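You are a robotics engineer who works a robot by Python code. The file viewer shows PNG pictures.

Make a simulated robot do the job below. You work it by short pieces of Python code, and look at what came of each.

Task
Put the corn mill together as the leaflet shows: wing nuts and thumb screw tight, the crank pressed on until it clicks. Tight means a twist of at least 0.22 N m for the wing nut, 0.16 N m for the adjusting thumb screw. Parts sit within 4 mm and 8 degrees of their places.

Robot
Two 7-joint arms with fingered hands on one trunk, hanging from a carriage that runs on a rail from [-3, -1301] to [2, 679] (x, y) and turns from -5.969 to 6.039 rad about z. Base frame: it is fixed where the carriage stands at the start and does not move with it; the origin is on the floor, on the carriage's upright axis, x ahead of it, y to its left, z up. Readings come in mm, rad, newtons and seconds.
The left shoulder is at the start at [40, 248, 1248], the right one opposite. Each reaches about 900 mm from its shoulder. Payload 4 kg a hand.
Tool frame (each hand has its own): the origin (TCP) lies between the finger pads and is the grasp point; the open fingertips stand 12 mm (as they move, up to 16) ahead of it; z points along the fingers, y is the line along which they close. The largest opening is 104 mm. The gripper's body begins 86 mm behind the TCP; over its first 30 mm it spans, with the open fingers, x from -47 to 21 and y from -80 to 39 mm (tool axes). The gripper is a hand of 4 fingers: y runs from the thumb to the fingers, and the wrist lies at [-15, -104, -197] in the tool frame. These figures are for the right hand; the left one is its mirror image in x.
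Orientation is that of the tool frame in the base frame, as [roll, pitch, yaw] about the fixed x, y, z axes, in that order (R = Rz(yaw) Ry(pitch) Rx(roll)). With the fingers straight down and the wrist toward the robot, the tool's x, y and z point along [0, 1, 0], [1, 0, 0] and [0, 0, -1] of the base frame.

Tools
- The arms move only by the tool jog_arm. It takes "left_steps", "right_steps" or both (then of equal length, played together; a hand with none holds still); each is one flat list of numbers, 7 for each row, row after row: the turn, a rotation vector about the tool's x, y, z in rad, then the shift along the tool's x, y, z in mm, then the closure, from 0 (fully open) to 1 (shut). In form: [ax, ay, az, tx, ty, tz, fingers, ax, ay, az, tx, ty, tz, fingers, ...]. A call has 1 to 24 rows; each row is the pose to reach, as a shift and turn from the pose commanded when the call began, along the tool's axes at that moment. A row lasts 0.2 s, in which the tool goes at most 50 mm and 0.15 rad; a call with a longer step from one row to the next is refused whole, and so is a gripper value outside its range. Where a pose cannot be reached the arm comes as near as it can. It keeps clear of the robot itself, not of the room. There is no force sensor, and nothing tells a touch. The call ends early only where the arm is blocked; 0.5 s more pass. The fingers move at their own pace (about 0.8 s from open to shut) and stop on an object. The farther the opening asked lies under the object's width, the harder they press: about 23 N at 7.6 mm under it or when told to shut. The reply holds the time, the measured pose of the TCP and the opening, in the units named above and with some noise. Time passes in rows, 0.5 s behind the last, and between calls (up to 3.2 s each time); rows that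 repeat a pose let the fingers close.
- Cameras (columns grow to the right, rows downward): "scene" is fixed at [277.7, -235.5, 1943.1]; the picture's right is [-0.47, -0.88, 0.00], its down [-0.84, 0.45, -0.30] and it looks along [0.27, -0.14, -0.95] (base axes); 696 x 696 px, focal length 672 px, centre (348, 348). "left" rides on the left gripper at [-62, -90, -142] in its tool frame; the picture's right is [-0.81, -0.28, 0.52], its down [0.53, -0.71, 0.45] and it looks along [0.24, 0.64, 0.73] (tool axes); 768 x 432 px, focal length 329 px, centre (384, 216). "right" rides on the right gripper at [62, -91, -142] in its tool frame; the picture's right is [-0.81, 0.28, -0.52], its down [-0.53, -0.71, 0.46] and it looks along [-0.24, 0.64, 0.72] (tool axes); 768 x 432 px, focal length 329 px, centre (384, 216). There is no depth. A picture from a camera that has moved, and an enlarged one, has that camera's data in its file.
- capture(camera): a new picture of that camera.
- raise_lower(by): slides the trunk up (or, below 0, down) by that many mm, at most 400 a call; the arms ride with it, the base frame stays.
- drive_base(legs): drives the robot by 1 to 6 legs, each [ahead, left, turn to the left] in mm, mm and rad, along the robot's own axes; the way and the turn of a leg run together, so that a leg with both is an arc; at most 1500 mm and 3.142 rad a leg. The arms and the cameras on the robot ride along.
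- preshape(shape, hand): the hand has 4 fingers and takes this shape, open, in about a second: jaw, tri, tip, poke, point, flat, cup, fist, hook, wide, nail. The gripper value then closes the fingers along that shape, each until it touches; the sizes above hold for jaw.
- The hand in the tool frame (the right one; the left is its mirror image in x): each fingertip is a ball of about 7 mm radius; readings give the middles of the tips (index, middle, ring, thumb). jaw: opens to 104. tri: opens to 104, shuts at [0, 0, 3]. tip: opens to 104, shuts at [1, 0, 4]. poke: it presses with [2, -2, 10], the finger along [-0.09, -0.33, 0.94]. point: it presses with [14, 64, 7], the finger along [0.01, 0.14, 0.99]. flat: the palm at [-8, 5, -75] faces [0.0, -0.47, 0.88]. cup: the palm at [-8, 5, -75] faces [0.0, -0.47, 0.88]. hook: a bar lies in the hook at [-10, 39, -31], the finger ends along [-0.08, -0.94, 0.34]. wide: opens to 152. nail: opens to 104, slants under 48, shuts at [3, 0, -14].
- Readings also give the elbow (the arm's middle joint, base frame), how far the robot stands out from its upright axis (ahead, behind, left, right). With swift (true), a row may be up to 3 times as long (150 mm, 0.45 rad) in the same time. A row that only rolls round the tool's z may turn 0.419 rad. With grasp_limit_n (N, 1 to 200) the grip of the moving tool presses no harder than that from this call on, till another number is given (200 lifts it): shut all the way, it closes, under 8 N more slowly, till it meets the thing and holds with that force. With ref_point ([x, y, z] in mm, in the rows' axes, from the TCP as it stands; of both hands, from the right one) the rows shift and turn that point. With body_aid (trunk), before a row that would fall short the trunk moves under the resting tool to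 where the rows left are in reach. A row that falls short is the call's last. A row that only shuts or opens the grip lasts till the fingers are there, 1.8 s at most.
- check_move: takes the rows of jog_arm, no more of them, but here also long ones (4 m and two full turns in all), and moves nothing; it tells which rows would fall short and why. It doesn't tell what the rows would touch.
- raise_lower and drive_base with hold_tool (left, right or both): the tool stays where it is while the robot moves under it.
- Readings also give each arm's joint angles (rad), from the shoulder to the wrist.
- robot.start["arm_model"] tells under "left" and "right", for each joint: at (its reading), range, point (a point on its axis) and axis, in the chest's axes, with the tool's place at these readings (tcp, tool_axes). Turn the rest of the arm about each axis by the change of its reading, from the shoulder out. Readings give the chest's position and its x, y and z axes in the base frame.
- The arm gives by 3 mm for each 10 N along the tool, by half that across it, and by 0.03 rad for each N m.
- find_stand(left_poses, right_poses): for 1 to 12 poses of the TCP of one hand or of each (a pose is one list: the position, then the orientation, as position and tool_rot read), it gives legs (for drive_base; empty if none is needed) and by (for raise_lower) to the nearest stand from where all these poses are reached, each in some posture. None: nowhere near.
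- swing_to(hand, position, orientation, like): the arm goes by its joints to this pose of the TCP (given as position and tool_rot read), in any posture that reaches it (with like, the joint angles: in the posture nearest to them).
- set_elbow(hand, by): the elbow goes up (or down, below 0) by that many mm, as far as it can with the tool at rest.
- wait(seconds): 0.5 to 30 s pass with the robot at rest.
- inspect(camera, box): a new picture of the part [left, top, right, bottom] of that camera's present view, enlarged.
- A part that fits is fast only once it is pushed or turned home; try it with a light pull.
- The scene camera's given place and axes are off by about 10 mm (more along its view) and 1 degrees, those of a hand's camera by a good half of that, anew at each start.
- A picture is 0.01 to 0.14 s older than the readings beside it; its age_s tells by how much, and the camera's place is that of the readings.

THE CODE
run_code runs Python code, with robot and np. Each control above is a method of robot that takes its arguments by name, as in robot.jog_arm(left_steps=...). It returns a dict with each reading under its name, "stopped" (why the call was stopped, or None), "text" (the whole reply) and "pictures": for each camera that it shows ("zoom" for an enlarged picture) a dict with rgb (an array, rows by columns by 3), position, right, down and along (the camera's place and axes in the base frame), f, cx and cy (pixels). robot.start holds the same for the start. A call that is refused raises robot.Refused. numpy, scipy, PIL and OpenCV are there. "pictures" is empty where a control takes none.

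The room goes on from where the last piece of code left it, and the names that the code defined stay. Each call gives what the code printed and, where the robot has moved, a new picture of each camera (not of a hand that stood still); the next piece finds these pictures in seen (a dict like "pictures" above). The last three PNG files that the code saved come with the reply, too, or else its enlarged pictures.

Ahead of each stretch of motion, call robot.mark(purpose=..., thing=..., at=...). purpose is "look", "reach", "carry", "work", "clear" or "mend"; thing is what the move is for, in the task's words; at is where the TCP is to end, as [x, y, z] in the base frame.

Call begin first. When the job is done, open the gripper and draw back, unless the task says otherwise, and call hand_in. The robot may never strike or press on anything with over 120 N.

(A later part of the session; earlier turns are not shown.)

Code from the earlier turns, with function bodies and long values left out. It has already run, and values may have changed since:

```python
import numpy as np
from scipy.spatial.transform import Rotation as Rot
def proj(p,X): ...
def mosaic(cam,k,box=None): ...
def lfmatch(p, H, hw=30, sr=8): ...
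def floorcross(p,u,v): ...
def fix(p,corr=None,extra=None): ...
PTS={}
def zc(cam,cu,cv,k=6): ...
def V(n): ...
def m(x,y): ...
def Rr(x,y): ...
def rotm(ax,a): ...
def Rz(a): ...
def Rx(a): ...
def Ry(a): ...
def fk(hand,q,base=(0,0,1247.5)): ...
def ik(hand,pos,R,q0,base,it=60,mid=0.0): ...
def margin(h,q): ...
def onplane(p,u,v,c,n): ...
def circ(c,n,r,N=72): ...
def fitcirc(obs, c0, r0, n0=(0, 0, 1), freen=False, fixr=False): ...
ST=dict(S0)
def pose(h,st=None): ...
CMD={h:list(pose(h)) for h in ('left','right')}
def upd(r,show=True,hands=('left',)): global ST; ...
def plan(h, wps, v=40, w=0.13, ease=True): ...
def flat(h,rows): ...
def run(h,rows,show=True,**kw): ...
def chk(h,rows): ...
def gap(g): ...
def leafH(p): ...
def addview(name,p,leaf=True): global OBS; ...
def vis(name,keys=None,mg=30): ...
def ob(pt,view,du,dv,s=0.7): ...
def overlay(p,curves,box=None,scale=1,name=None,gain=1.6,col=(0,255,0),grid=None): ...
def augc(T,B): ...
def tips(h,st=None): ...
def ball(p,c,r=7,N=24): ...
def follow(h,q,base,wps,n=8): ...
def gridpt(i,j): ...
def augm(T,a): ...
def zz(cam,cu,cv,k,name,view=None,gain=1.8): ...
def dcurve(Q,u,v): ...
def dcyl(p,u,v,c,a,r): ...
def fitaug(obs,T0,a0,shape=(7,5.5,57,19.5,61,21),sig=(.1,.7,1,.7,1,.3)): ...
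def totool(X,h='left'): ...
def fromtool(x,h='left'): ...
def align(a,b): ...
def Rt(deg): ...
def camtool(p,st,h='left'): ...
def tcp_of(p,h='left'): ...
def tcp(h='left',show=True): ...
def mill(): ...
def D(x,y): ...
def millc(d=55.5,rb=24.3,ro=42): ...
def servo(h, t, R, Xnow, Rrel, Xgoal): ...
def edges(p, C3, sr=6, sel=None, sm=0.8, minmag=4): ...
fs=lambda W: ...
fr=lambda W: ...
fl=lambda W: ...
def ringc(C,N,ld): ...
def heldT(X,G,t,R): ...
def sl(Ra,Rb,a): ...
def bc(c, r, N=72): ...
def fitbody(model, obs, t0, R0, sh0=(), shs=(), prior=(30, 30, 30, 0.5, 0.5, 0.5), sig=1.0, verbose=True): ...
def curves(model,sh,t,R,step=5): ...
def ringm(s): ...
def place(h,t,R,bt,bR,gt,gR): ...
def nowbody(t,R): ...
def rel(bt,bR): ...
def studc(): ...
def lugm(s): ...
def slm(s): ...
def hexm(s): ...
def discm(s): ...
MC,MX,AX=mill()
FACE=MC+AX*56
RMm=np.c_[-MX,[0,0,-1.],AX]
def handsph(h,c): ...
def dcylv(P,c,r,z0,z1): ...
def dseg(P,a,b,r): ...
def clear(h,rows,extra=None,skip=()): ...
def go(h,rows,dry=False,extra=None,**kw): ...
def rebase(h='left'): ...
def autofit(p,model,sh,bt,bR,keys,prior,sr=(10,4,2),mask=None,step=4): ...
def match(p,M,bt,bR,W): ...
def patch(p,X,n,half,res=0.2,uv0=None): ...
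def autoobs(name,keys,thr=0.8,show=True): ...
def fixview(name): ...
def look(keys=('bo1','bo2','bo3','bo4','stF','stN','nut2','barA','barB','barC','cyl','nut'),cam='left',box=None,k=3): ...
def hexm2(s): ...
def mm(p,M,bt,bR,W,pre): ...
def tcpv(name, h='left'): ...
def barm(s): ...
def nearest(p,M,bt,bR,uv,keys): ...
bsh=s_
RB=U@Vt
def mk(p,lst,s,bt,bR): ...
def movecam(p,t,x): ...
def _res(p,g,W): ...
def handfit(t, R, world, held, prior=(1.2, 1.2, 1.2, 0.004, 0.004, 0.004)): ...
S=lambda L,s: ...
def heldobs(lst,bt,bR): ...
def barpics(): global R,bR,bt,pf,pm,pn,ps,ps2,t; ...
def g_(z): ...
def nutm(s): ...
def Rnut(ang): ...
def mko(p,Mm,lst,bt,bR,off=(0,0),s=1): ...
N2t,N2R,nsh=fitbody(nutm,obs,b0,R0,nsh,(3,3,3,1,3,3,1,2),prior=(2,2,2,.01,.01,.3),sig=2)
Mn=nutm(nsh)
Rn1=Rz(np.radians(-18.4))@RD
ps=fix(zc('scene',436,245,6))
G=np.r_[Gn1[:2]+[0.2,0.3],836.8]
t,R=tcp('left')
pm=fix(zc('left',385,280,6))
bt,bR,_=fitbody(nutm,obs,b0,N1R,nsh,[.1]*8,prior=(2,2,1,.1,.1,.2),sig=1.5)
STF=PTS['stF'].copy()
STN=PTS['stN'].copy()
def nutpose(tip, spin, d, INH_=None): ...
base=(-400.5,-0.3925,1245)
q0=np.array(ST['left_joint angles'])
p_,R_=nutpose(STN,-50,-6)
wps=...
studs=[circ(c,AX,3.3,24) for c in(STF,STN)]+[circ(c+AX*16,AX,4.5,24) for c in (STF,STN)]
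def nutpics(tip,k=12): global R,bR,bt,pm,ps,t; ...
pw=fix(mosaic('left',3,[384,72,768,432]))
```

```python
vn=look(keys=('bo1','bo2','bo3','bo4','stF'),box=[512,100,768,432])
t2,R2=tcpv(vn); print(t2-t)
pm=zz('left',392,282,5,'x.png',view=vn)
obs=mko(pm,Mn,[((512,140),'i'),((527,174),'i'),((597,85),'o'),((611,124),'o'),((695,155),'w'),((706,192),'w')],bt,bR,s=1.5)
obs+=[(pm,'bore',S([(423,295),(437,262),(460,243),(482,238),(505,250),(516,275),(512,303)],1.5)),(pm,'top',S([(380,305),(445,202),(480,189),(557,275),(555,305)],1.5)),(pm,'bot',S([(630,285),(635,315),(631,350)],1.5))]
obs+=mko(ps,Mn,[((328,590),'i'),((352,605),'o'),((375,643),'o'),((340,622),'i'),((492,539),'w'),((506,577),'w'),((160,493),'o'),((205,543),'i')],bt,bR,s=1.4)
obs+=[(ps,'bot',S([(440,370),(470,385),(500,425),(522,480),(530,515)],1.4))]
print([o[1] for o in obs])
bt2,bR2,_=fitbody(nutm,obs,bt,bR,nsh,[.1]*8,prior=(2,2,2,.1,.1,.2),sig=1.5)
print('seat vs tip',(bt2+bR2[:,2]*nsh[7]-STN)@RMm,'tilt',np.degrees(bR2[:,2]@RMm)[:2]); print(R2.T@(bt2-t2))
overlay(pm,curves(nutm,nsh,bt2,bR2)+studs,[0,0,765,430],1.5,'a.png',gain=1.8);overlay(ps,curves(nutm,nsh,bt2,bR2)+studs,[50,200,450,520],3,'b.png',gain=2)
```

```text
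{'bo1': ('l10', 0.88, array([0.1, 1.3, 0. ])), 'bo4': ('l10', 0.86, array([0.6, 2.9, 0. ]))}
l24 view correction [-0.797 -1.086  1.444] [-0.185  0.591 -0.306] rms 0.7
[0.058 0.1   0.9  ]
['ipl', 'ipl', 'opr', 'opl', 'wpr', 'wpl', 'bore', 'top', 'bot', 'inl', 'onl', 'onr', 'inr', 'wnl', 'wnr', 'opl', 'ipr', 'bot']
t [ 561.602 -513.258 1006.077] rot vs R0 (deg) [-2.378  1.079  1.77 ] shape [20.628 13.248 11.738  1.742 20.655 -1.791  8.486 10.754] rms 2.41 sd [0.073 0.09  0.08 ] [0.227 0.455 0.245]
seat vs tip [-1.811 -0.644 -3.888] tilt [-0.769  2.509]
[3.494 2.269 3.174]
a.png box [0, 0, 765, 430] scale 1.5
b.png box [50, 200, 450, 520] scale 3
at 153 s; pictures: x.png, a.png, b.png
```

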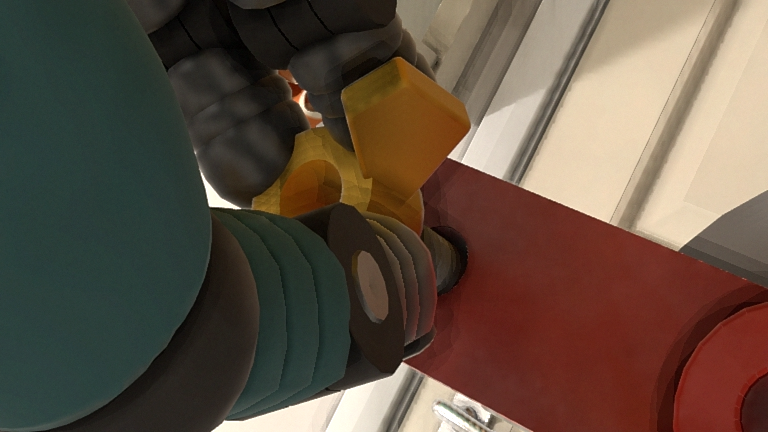

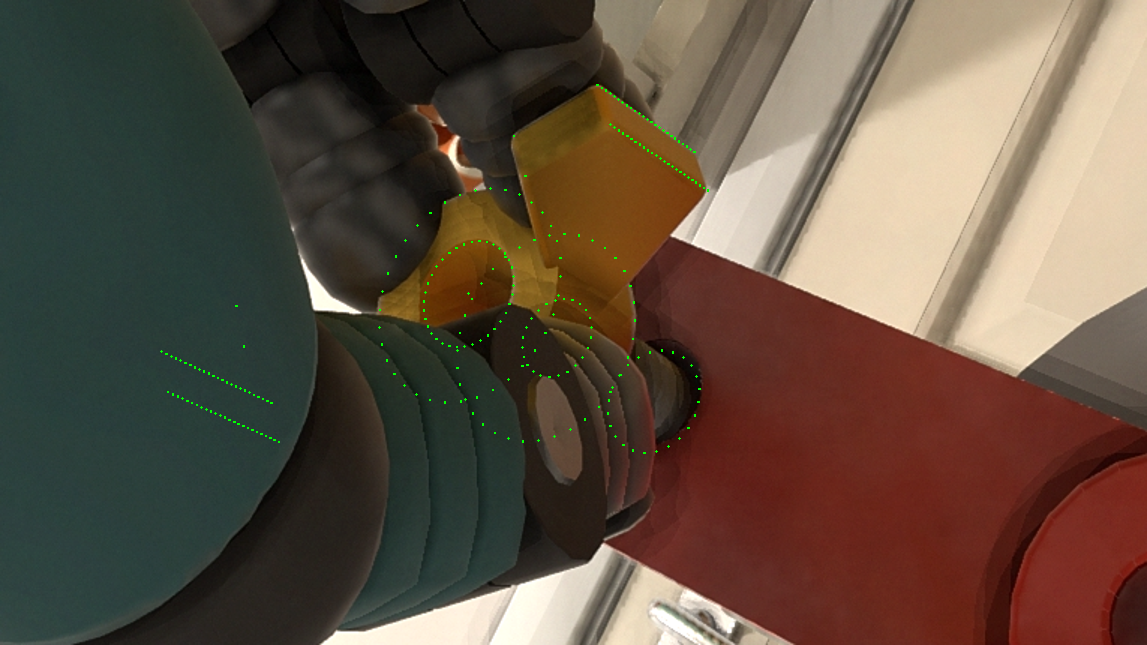

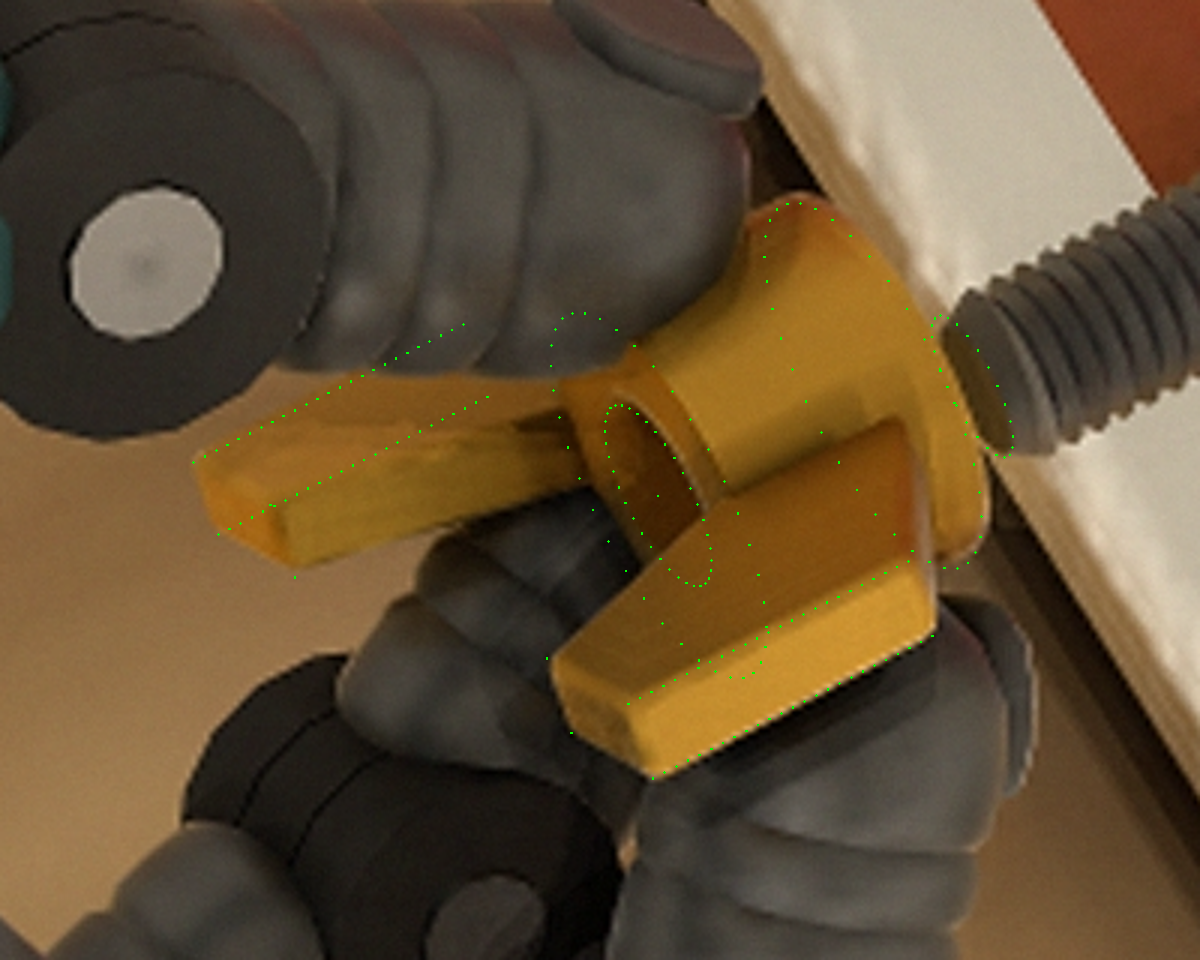

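```python
t2=t+0.6*(t2-t); bt2=bt2+[0,0,-0.25]
INH=(R2.T@(bt2-t2),R2.T@bR2)
pn_,Rn_=nutpose(STN,-50,2.5)
p0,Rc=CMD['left']
pg=p0+(pn_-t2); Rg=Rn_@R2.T@Rc
lat=(pg-p0)-((pg-p0)@AX)*AX; print(lat,(pg-p0)@AX)
robot.mark(purpose='work',thing='wing nut',at=[round(float(v),1) for v in pn_])
rows=[(p0+lat*0.85+AX*((pg-p0)@AX)*a,Rg,1.0) for a in(0.15,0.45,0.75,1.0)]
r=go('left',rows)
nutpics(STN)
```

```text
[-1.628  0.005 -0.991] 6.487910374067393
4 rows; every row is in reach ; near: {'studN': (0, 4, 0), 'bar': (11, 4, 0)}
t 153.7 stopped None
left [ 562.3 -514.4 1002.9] dev [-0.043  0.548 -0.589] rotdev [ 0.006  0.001 -0.003] gap 10.0 
 q [1.215, 0.873, -1.496, 1.426, 2.613, -1.122, 2.475] elbow [421.3, -59.2, 1167.6] 
 tips [[-8.1, 7.6, 3.6], [8.6, 12.0, 4.2], [24.7, -4.0, -65.9], [0.2, -11.8, 1.8]]
base [1.5, -399.9, -0.397] [-1.5, -400.8, 1245.0]
tcp [ 562.764 -514.609 1003.788] dev [0.421 0.338 0.299] rotdev [ 0.006  0.001 -0.004]
seat vs tip [ 1.285 -0.083  0.432] tilt [0.191 0.43 ]
a.png box [0, 0, 765, 430] scale 1.5
b.png box [0, 0, 696, 696] scale 1.4
at 154 s; pictures: scene, left, a.png, b.png
```

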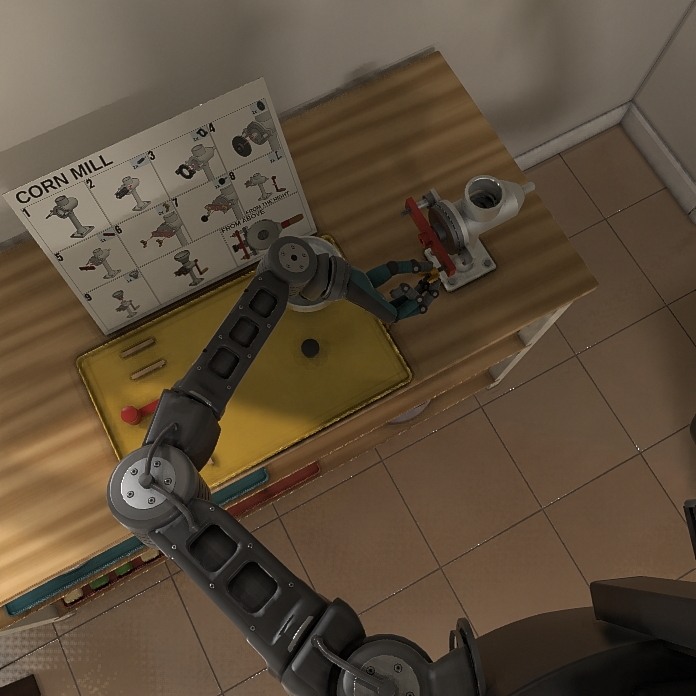

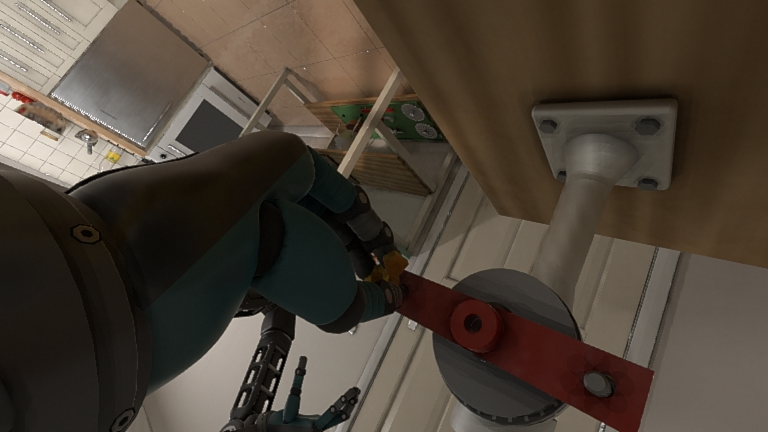

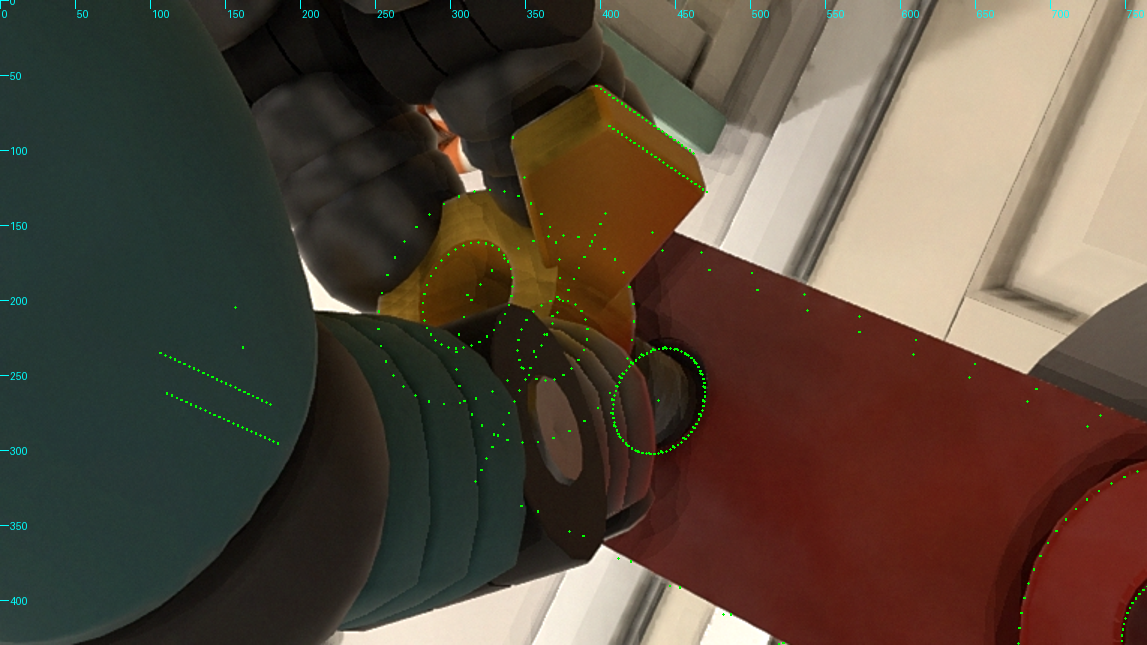

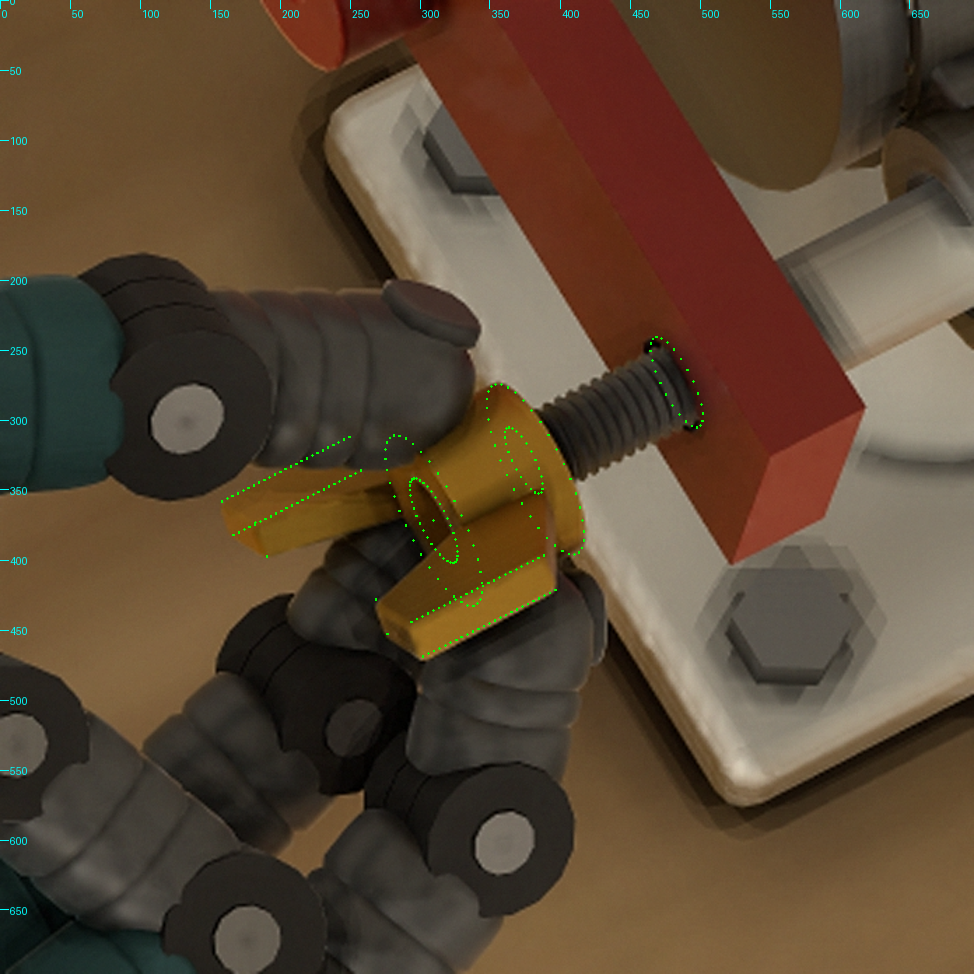

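```python
p0,Rc=CMD['left']
rows=[(p0+MX*0.9+AX*d,Rc,1.0) for d in(0.8,2,3.2)]
r=go('left',rows)
nutpics(STN)
```

```text
3 rows; every row is in reach ; near: {'studN': (-2, 3, 5), 'bar': (8, 3, 0)}
t 154.6 stopped None
left [ 562.1 -518.3 1003.2] dev [-1.134 -0.15  -0.289] rotdev [ 0.005  0.002 -0.003] gap 9.9 
 q [1.215, 0.862, -1.494, 1.415, 2.613, -1.122, 2.477] elbow [424.2, -60.8, 1163.9] 
 tips [[-9.3, 8.1, 4.5], [9.2, 12.2, 3.4], [24.7, -4.0, -65.9], [0.2, -11.8, 1.8]]
base [1.5, -399.9, -0.397] [-1.6, -400.9, 1244.9]
tcp [ 562.566 -518.943 1002.816] dev [-0.668 -0.792 -0.673] rotdev [ 0.005  0.001 -0.004]
seat vs tip [1.479 0.869 4.761] tilt [0.23  0.359]
a.png box [0, 0, 765, 430] scale 1.5
b.png box [0, 0, 696, 696] scale 1.4
at 155 s; pictures: scene, left, a.png, b.png
```

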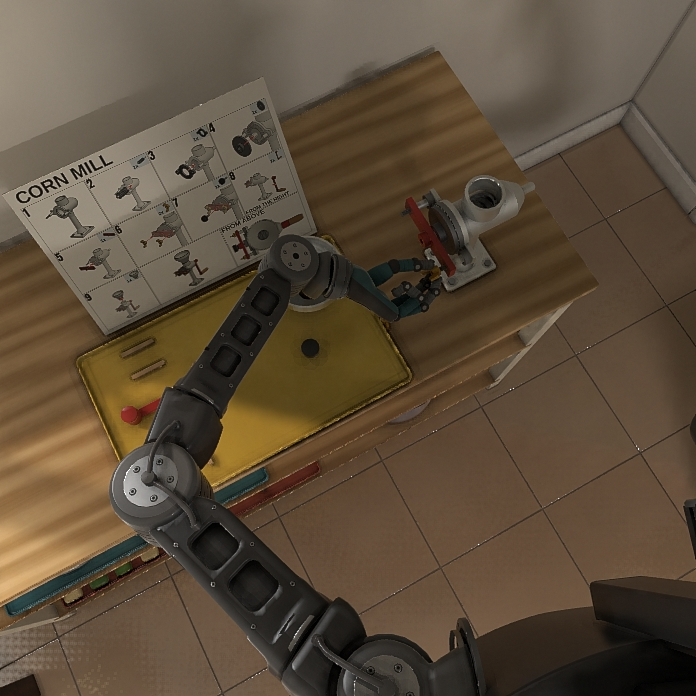

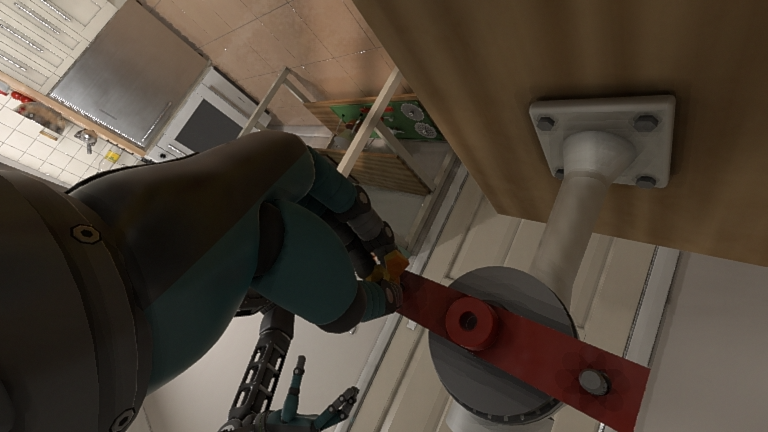

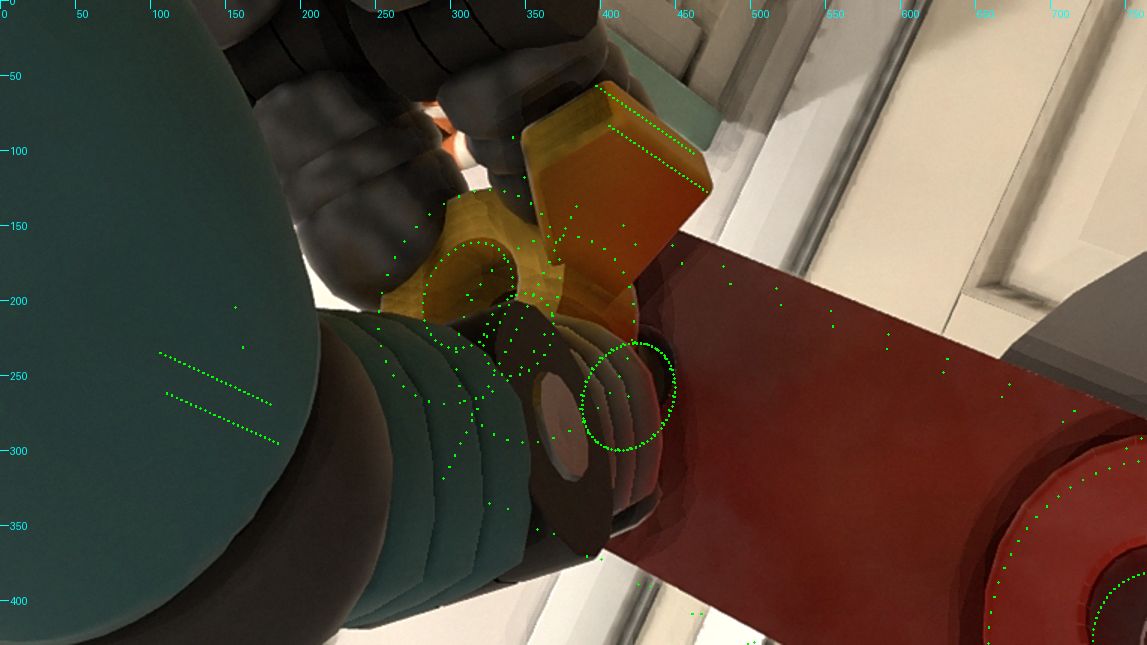

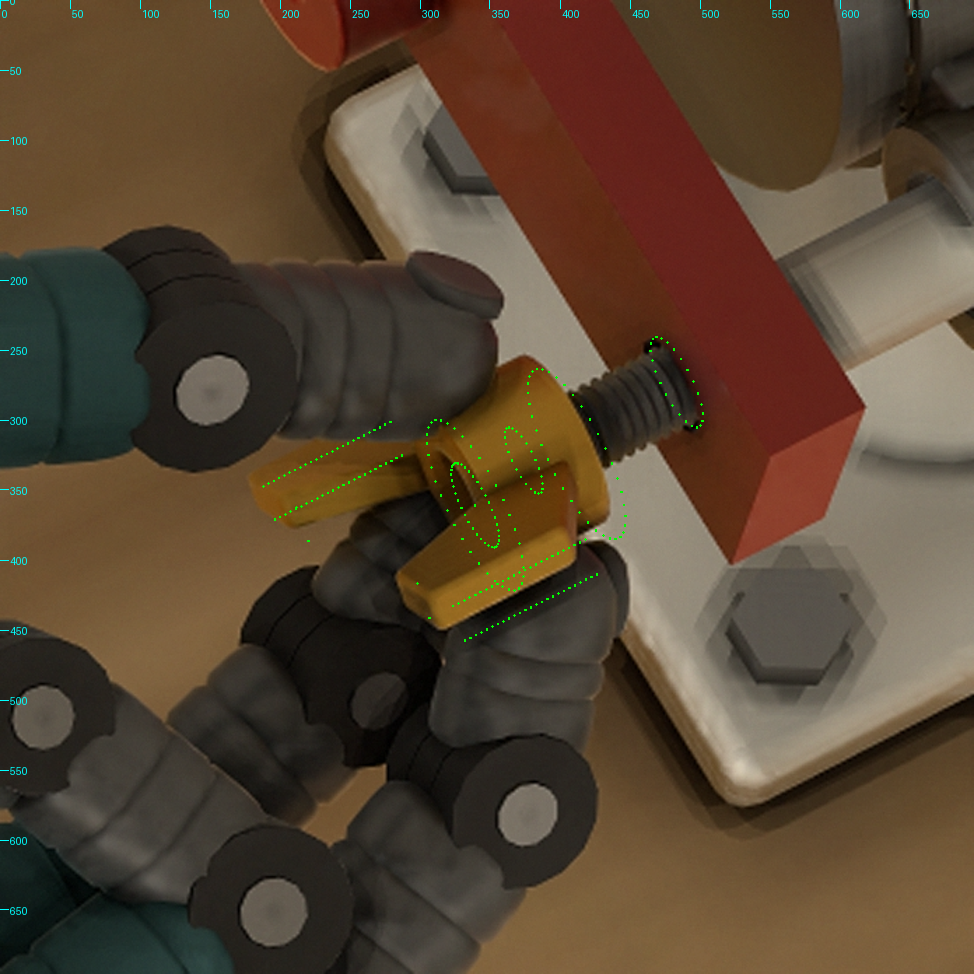

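```python
p0,Rc=CMD['left']
rows=[(p0+MX*0.3+[0,0,0.3]+AX*d,Rc,1.0) for d in(1.5,3,4.0)]
r=go('left',rows)
nutpics(STN)
```

```text
3 rows; every row is in reach ; near: {'studN': (-4, 3, 5), 'bar': (4, 3, 0)}
t 155.5 stopped None
left [ 562.9 -522.5 1003.6] dev [-0.622 -0.349 -0.189] rotdev [ 0.005  0.002 -0.003] gap 10.0 
 q [1.216, 0.85, -1.492, 1.408, 2.609, -1.121, 2.482] elbow [423.1, -65.6, 1162.4] 
 tips [[-9.6, 8.9, 4.1], [10.7, 11.5, 3.0], [24.7, -4.0, -65.9], [-1.0, -11.8, 2.4]]
base [1.5, -399.9, -0.397] [-1.7, -400.8, 1244.9]
tcp [ 563.751 -522.292 1004.134] dev [ 0.229 -0.141  0.345] rotdev [ 0.005  0.001 -0.003]
seat vs tip [ 0.266 -0.441  8.114] tilt [0.153 0.395]
a.png box [0, 0, 765, 430] scale 1.5
b.png box [0, 0, 696, 696] scale 1.4
at 156 s; pictures: scene, left, a.png, b.png
```

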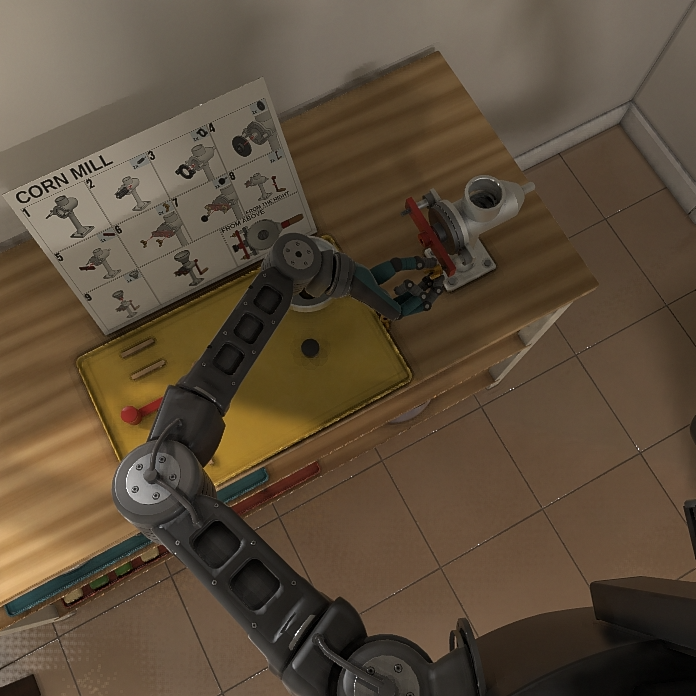

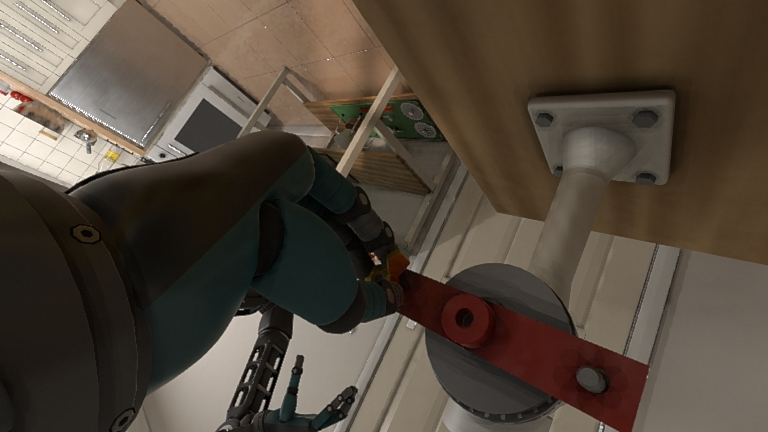

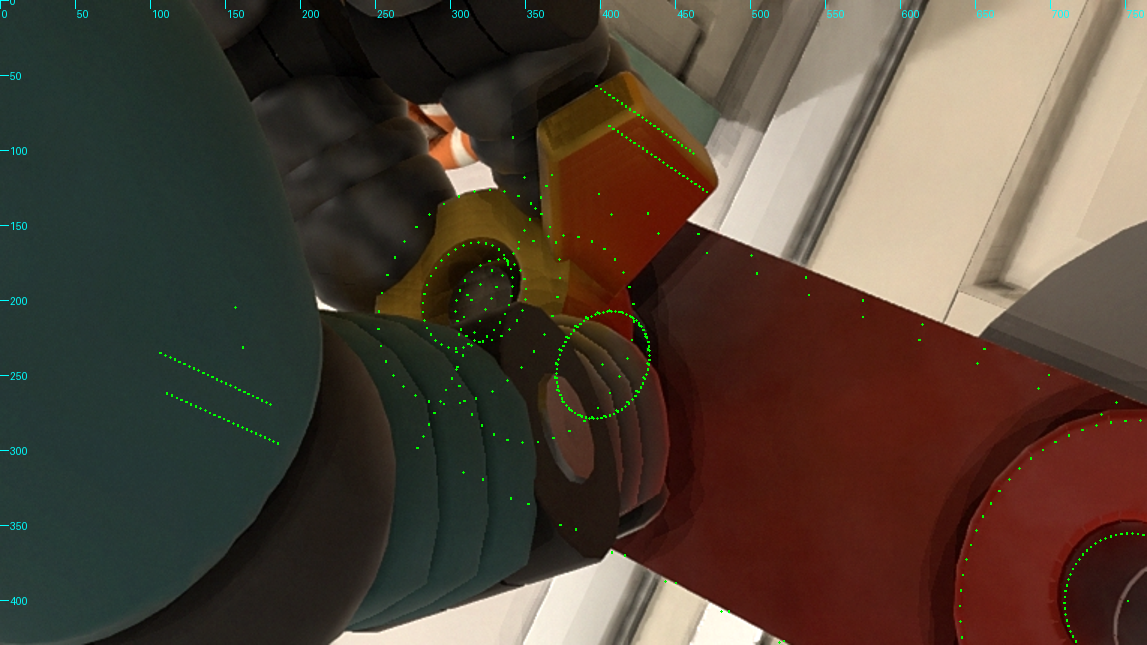

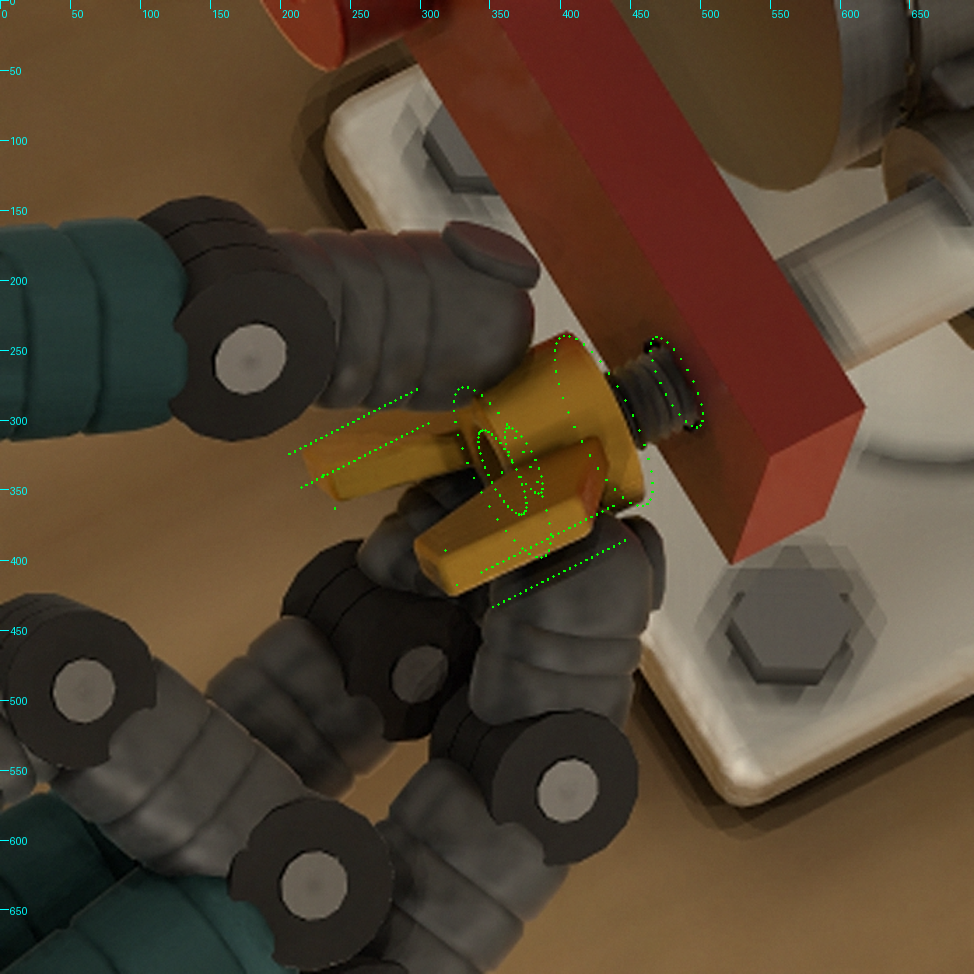

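```python
obs=mko(pm,Mn,[((537,128),'i'),((553,163),'i'),((626,72),'o'),((636,108),'o'),((709,147),'w'),((718,184),'w')],bt,bR,s=1.5)
obs=[(pm,k,o[2]) for o,k in zip(obs,['ipr','ipl','opr','opl','wpr','wpl'])]
obs+=[(pm,'bore',S([(423,295),(437,262),(460,243),(482,238),(505,248),(520,275),(517,300)],1.5)),(pm,'top',S([(375,305),(440,207),(485,189),(564,275),(562,305)],1.5))]
obs+=[(ps,k,S([uv],1.4)) for uv,k in [((413,541),'inl'),((440,562),'onl'),((455,597),'onr'),((424,575),'inr'),((576,503),'wnl'),((591,534),'wnr'),((337,502),'ipr')]]
obs+=[(ps,'bot',S([(568,332),(595,355),(620,395),(640,450),(645,495)],1.4))]
bt2,bR2,_=fitbody(nutm,obs,bt,bR,nsh,[.1]*8,prior=(2,2,2,.2,.2,.3),sig=1.5)
def spin_of(bR): y=bR[:,1]@RMm; return np.degrees(np.arctan2(y[1],y[0]))
print('seat vs tip',(bt2+bR2[:,2]*nsh[7]-STN)@RMm,'tilt',np.degrees(bR2[:,2]@RMm)[:2],'spin',spin_of(bR2),spin_of(bR)); print(R.T@(bt2-t))
overlay(pm,curves(nutm,nsh,bt2,bR2)+studs,[0,0,765,430],1.5,'a.png',gain=1.8);overlay(ps,curves(nutm,nsh,bt2,bR2)+studs,[150,160,550,480],3,'b.png',gain=2)
```

```text
t [ 560.313 -524.729 1005.189] rot vs R0 (deg) [ 6.001  0.674 -3.833] shape [20.671 13.14  11.72   1.689 20.765 -1.754  8.445 11.08 ] rms 1.09 sd [0.098 0.109 0.072] [0.285 0.428 0.253]
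seat vs tip [ 0.418 -0.918  7.543] tilt [ 4.499 -3.782] spin 127.75005024613823 131.67060391894432
[2.936 1.886 2.587]
a.png box [0, 0, 765, 430] scale 1.5
b.png box [150, 160, 550, 480] scale 3
at 156 s; pictures: a.png, b.png
```

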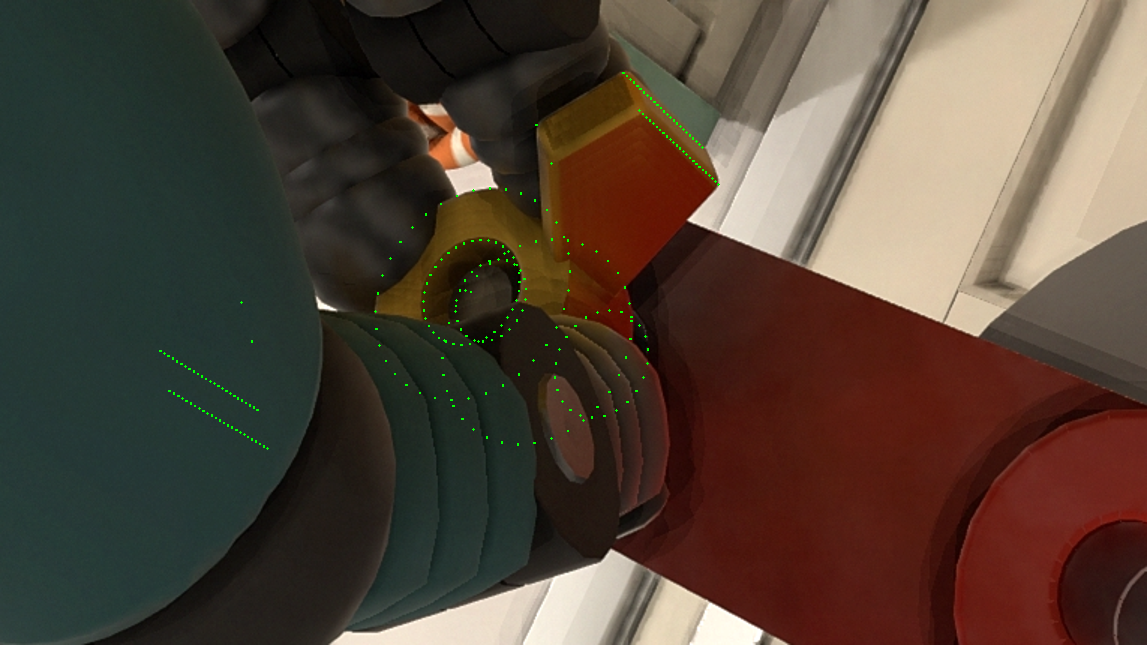

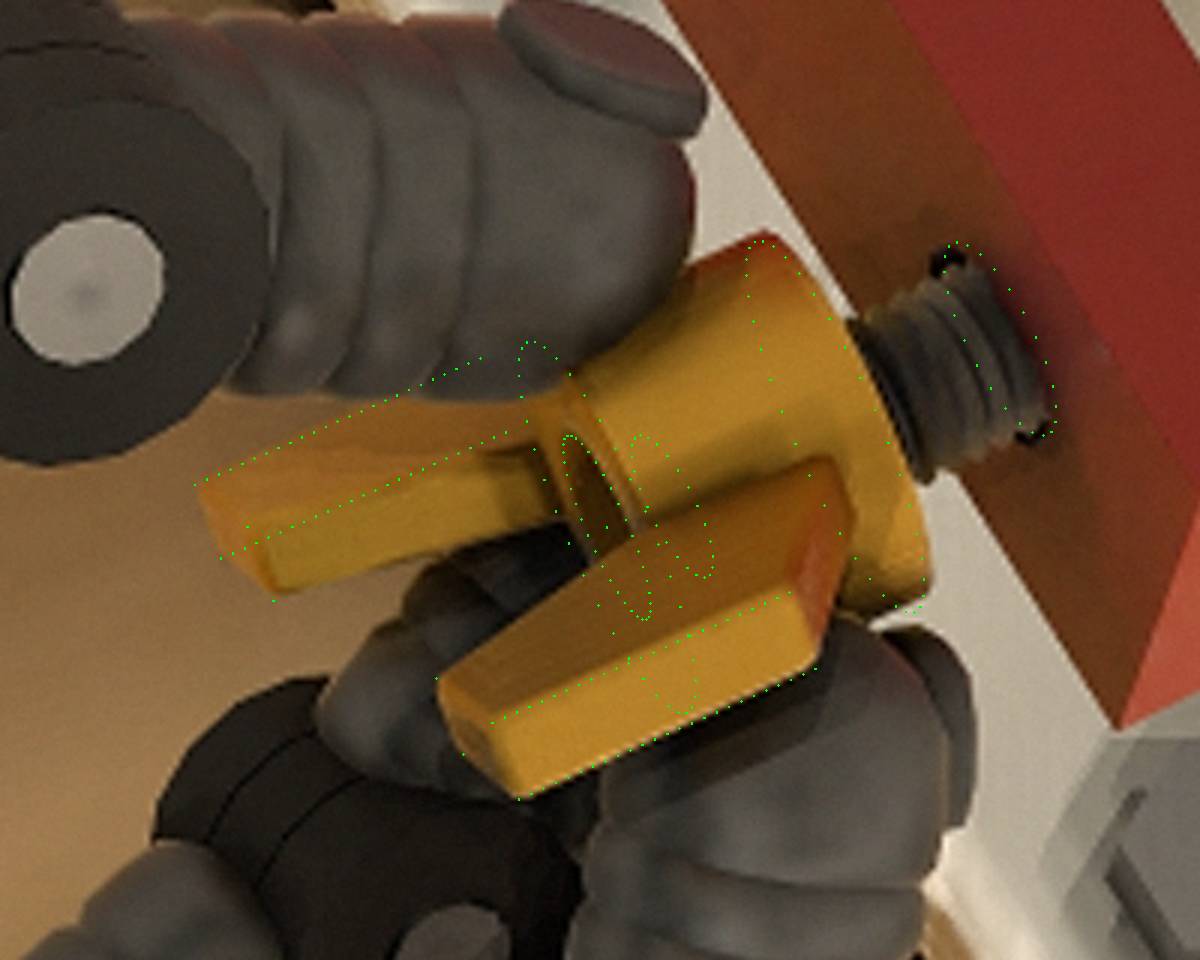

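```python
INH=(R.T@(bt2-t),R.T@bR2); print(np.degrees(INH[1][:2,2]))
def turnrows(tip,s0,s1,d0,d1,n,cl=1.0,blend=4,off=np.zeros(3)):
    p0,Rc=CMD['left']; pa,Ra=nutpose(tip,s0,d0); dp=p0-(pa+off); dR=Rot.from_matrix(Rc@Ra.T).as_rotvec(); rows=[]
    for i in range(1,n+1):
        a=i/n; w=max(0,1-i/blend); p_,R_=nutpose(tip,s0+(s1-s0)*a,d0+(d1-d0)*a)
        rows.append((p_+off+w*dp,Rot.from_rotvec(w*dR).as_matrix()@R_,cl))
    return rows
rows=turnrows(STN,-50,40,8,12.5,12,blend=6)
r=go('left',rows)
nutpics(STN)
```

```text
[ 4.074 -0.486]
12 rows; every row is in reach ; near: {'studN': (-4, 12, 5), 'bar': (0, 12, 4)}
t 158.4 stopped None
left [ 561.  -525.9 1008.3] dev [0.231 0.959 0.103] rotdev [ 0.001  0.005 -0.001] gap 9.5 
 q [0.799, 1.033, -1.187, 2.035, 0.501, -0.433, 3.032] elbow [364.5, 1.6, 1118.4] 
 tips [[-9.5, 7.7, 4.4], [10.7, 11.5, 3.0], [24.7, -4.0, -65.9], [0.0, -11.3, 2.3]]
base [1.5, -399.9, -0.397] [-1.2, -400.0, 1244.5]
tcp [ 560.732 -524.711 1007.883] dev [-0.037  2.148 -0.314] rotdev [-0.     0.004 -0.003]
seat vs tip [ 0.092  0.309 10.35 ] tilt [ 0.157 -0.009]
a.png box [0, 0, 765, 430] scale 1.5
b.png box [0, 0, 696, 696] scale 1.4
at 158 s; pictures: scene, left, a.png, b.png
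```

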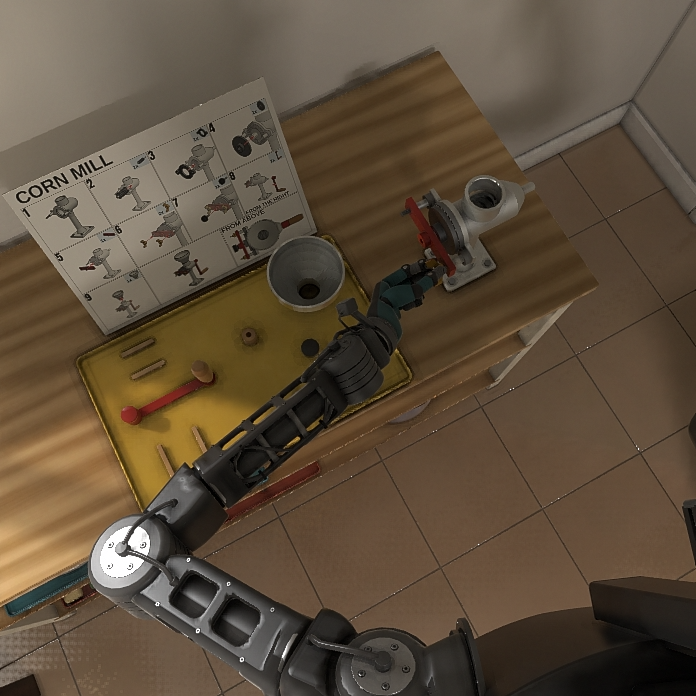

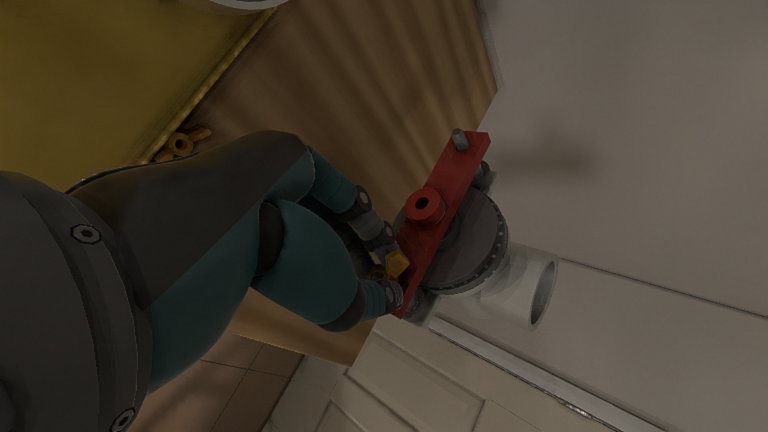

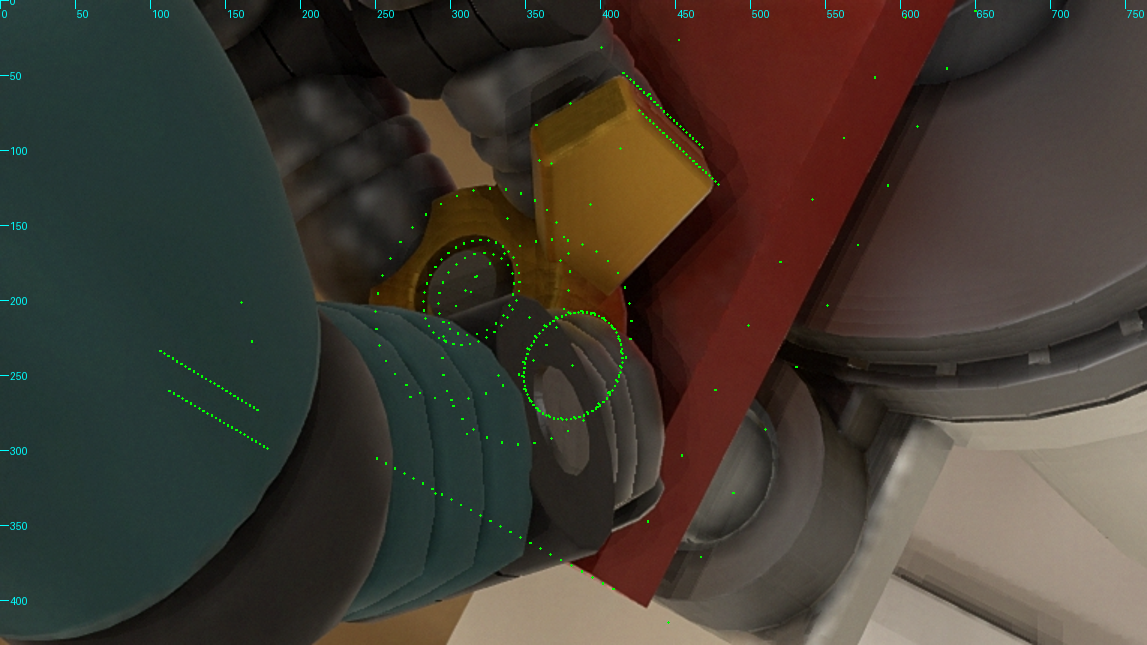

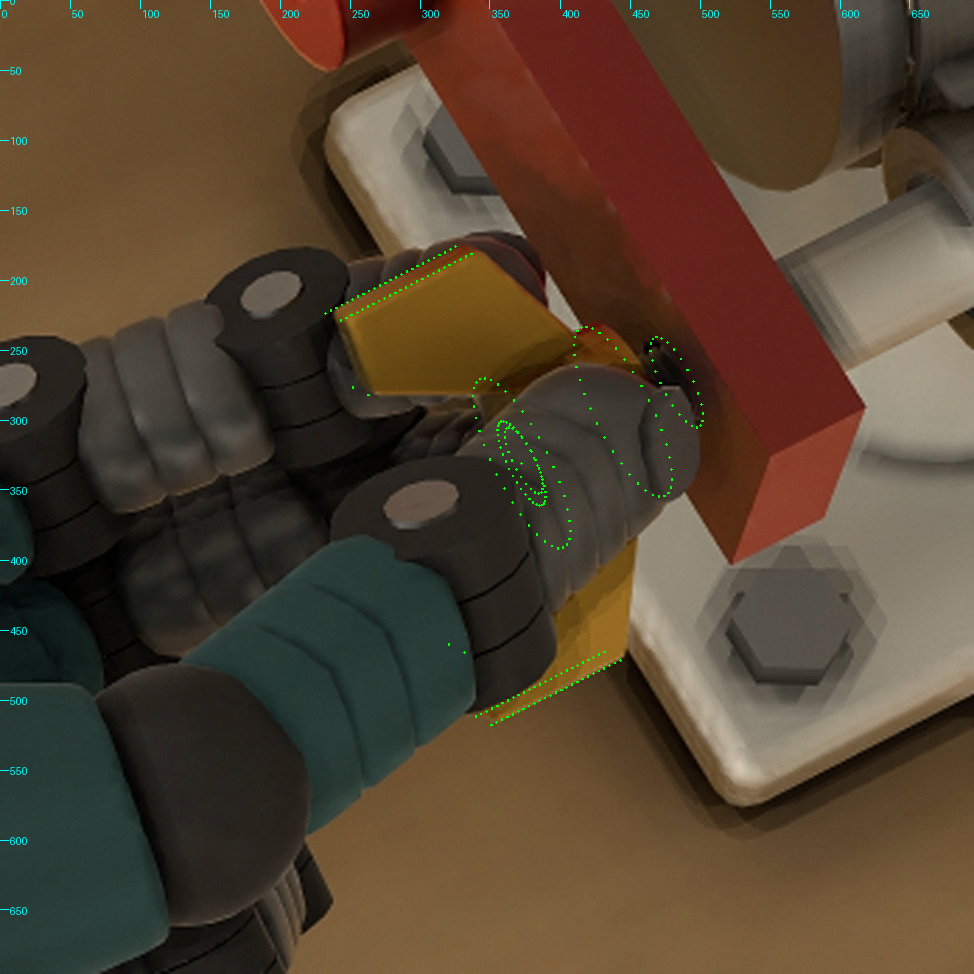

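```python
rows=turnrows(STN,40,130,12.5,14,12,blend=1)
r=go('left',rows)
nutpics(STN)
print(ST.get("left joints allow a turn about the tool's z of"))
```

```text
12 rows; every row is in reach ; near: {'screw': (32, 12, 14), 'table': (34, 12, 14), 'studN': (-4, 12, 5), 'bar': (-3, 12, 5)}
t 161.2 stopped None
left [ 556.6 -527.4 1007.2] dev [-0.062  0.947  1.354] rotdev [-0.002  0.002  0.002] gap 9.7 
 q [0.042, 0.201, -0.173, 1.616, -0.625, 0.627, 1.977] elbow [196.7, -148.0, 929.2] 
 tips [[-8.4, 8.3, 3.2], [10.7, 11.5, 3.0], [24.7, -4.0, -65.9], [-1.4, -12.4, 2.2]]
base [1.5, -399.9, -0.397] [0.1, -400.2, 1245.6]
tcp [ 556.632 -526.55  1005.317] dev [-0.03   1.797 -0.529] rotdev [-0.002  0.002  0.001]
seat vs tip [ 0.023  0.51  12.201] tilt [-0.06  -0.104]
a.png box [0, 0, 765, 430] scale 1.5
b.png box [0, 0, 696, 696] scale 1.4
[6.283, -1.745]
at 161 s; pictures: scene, left, a.png, b.png
```

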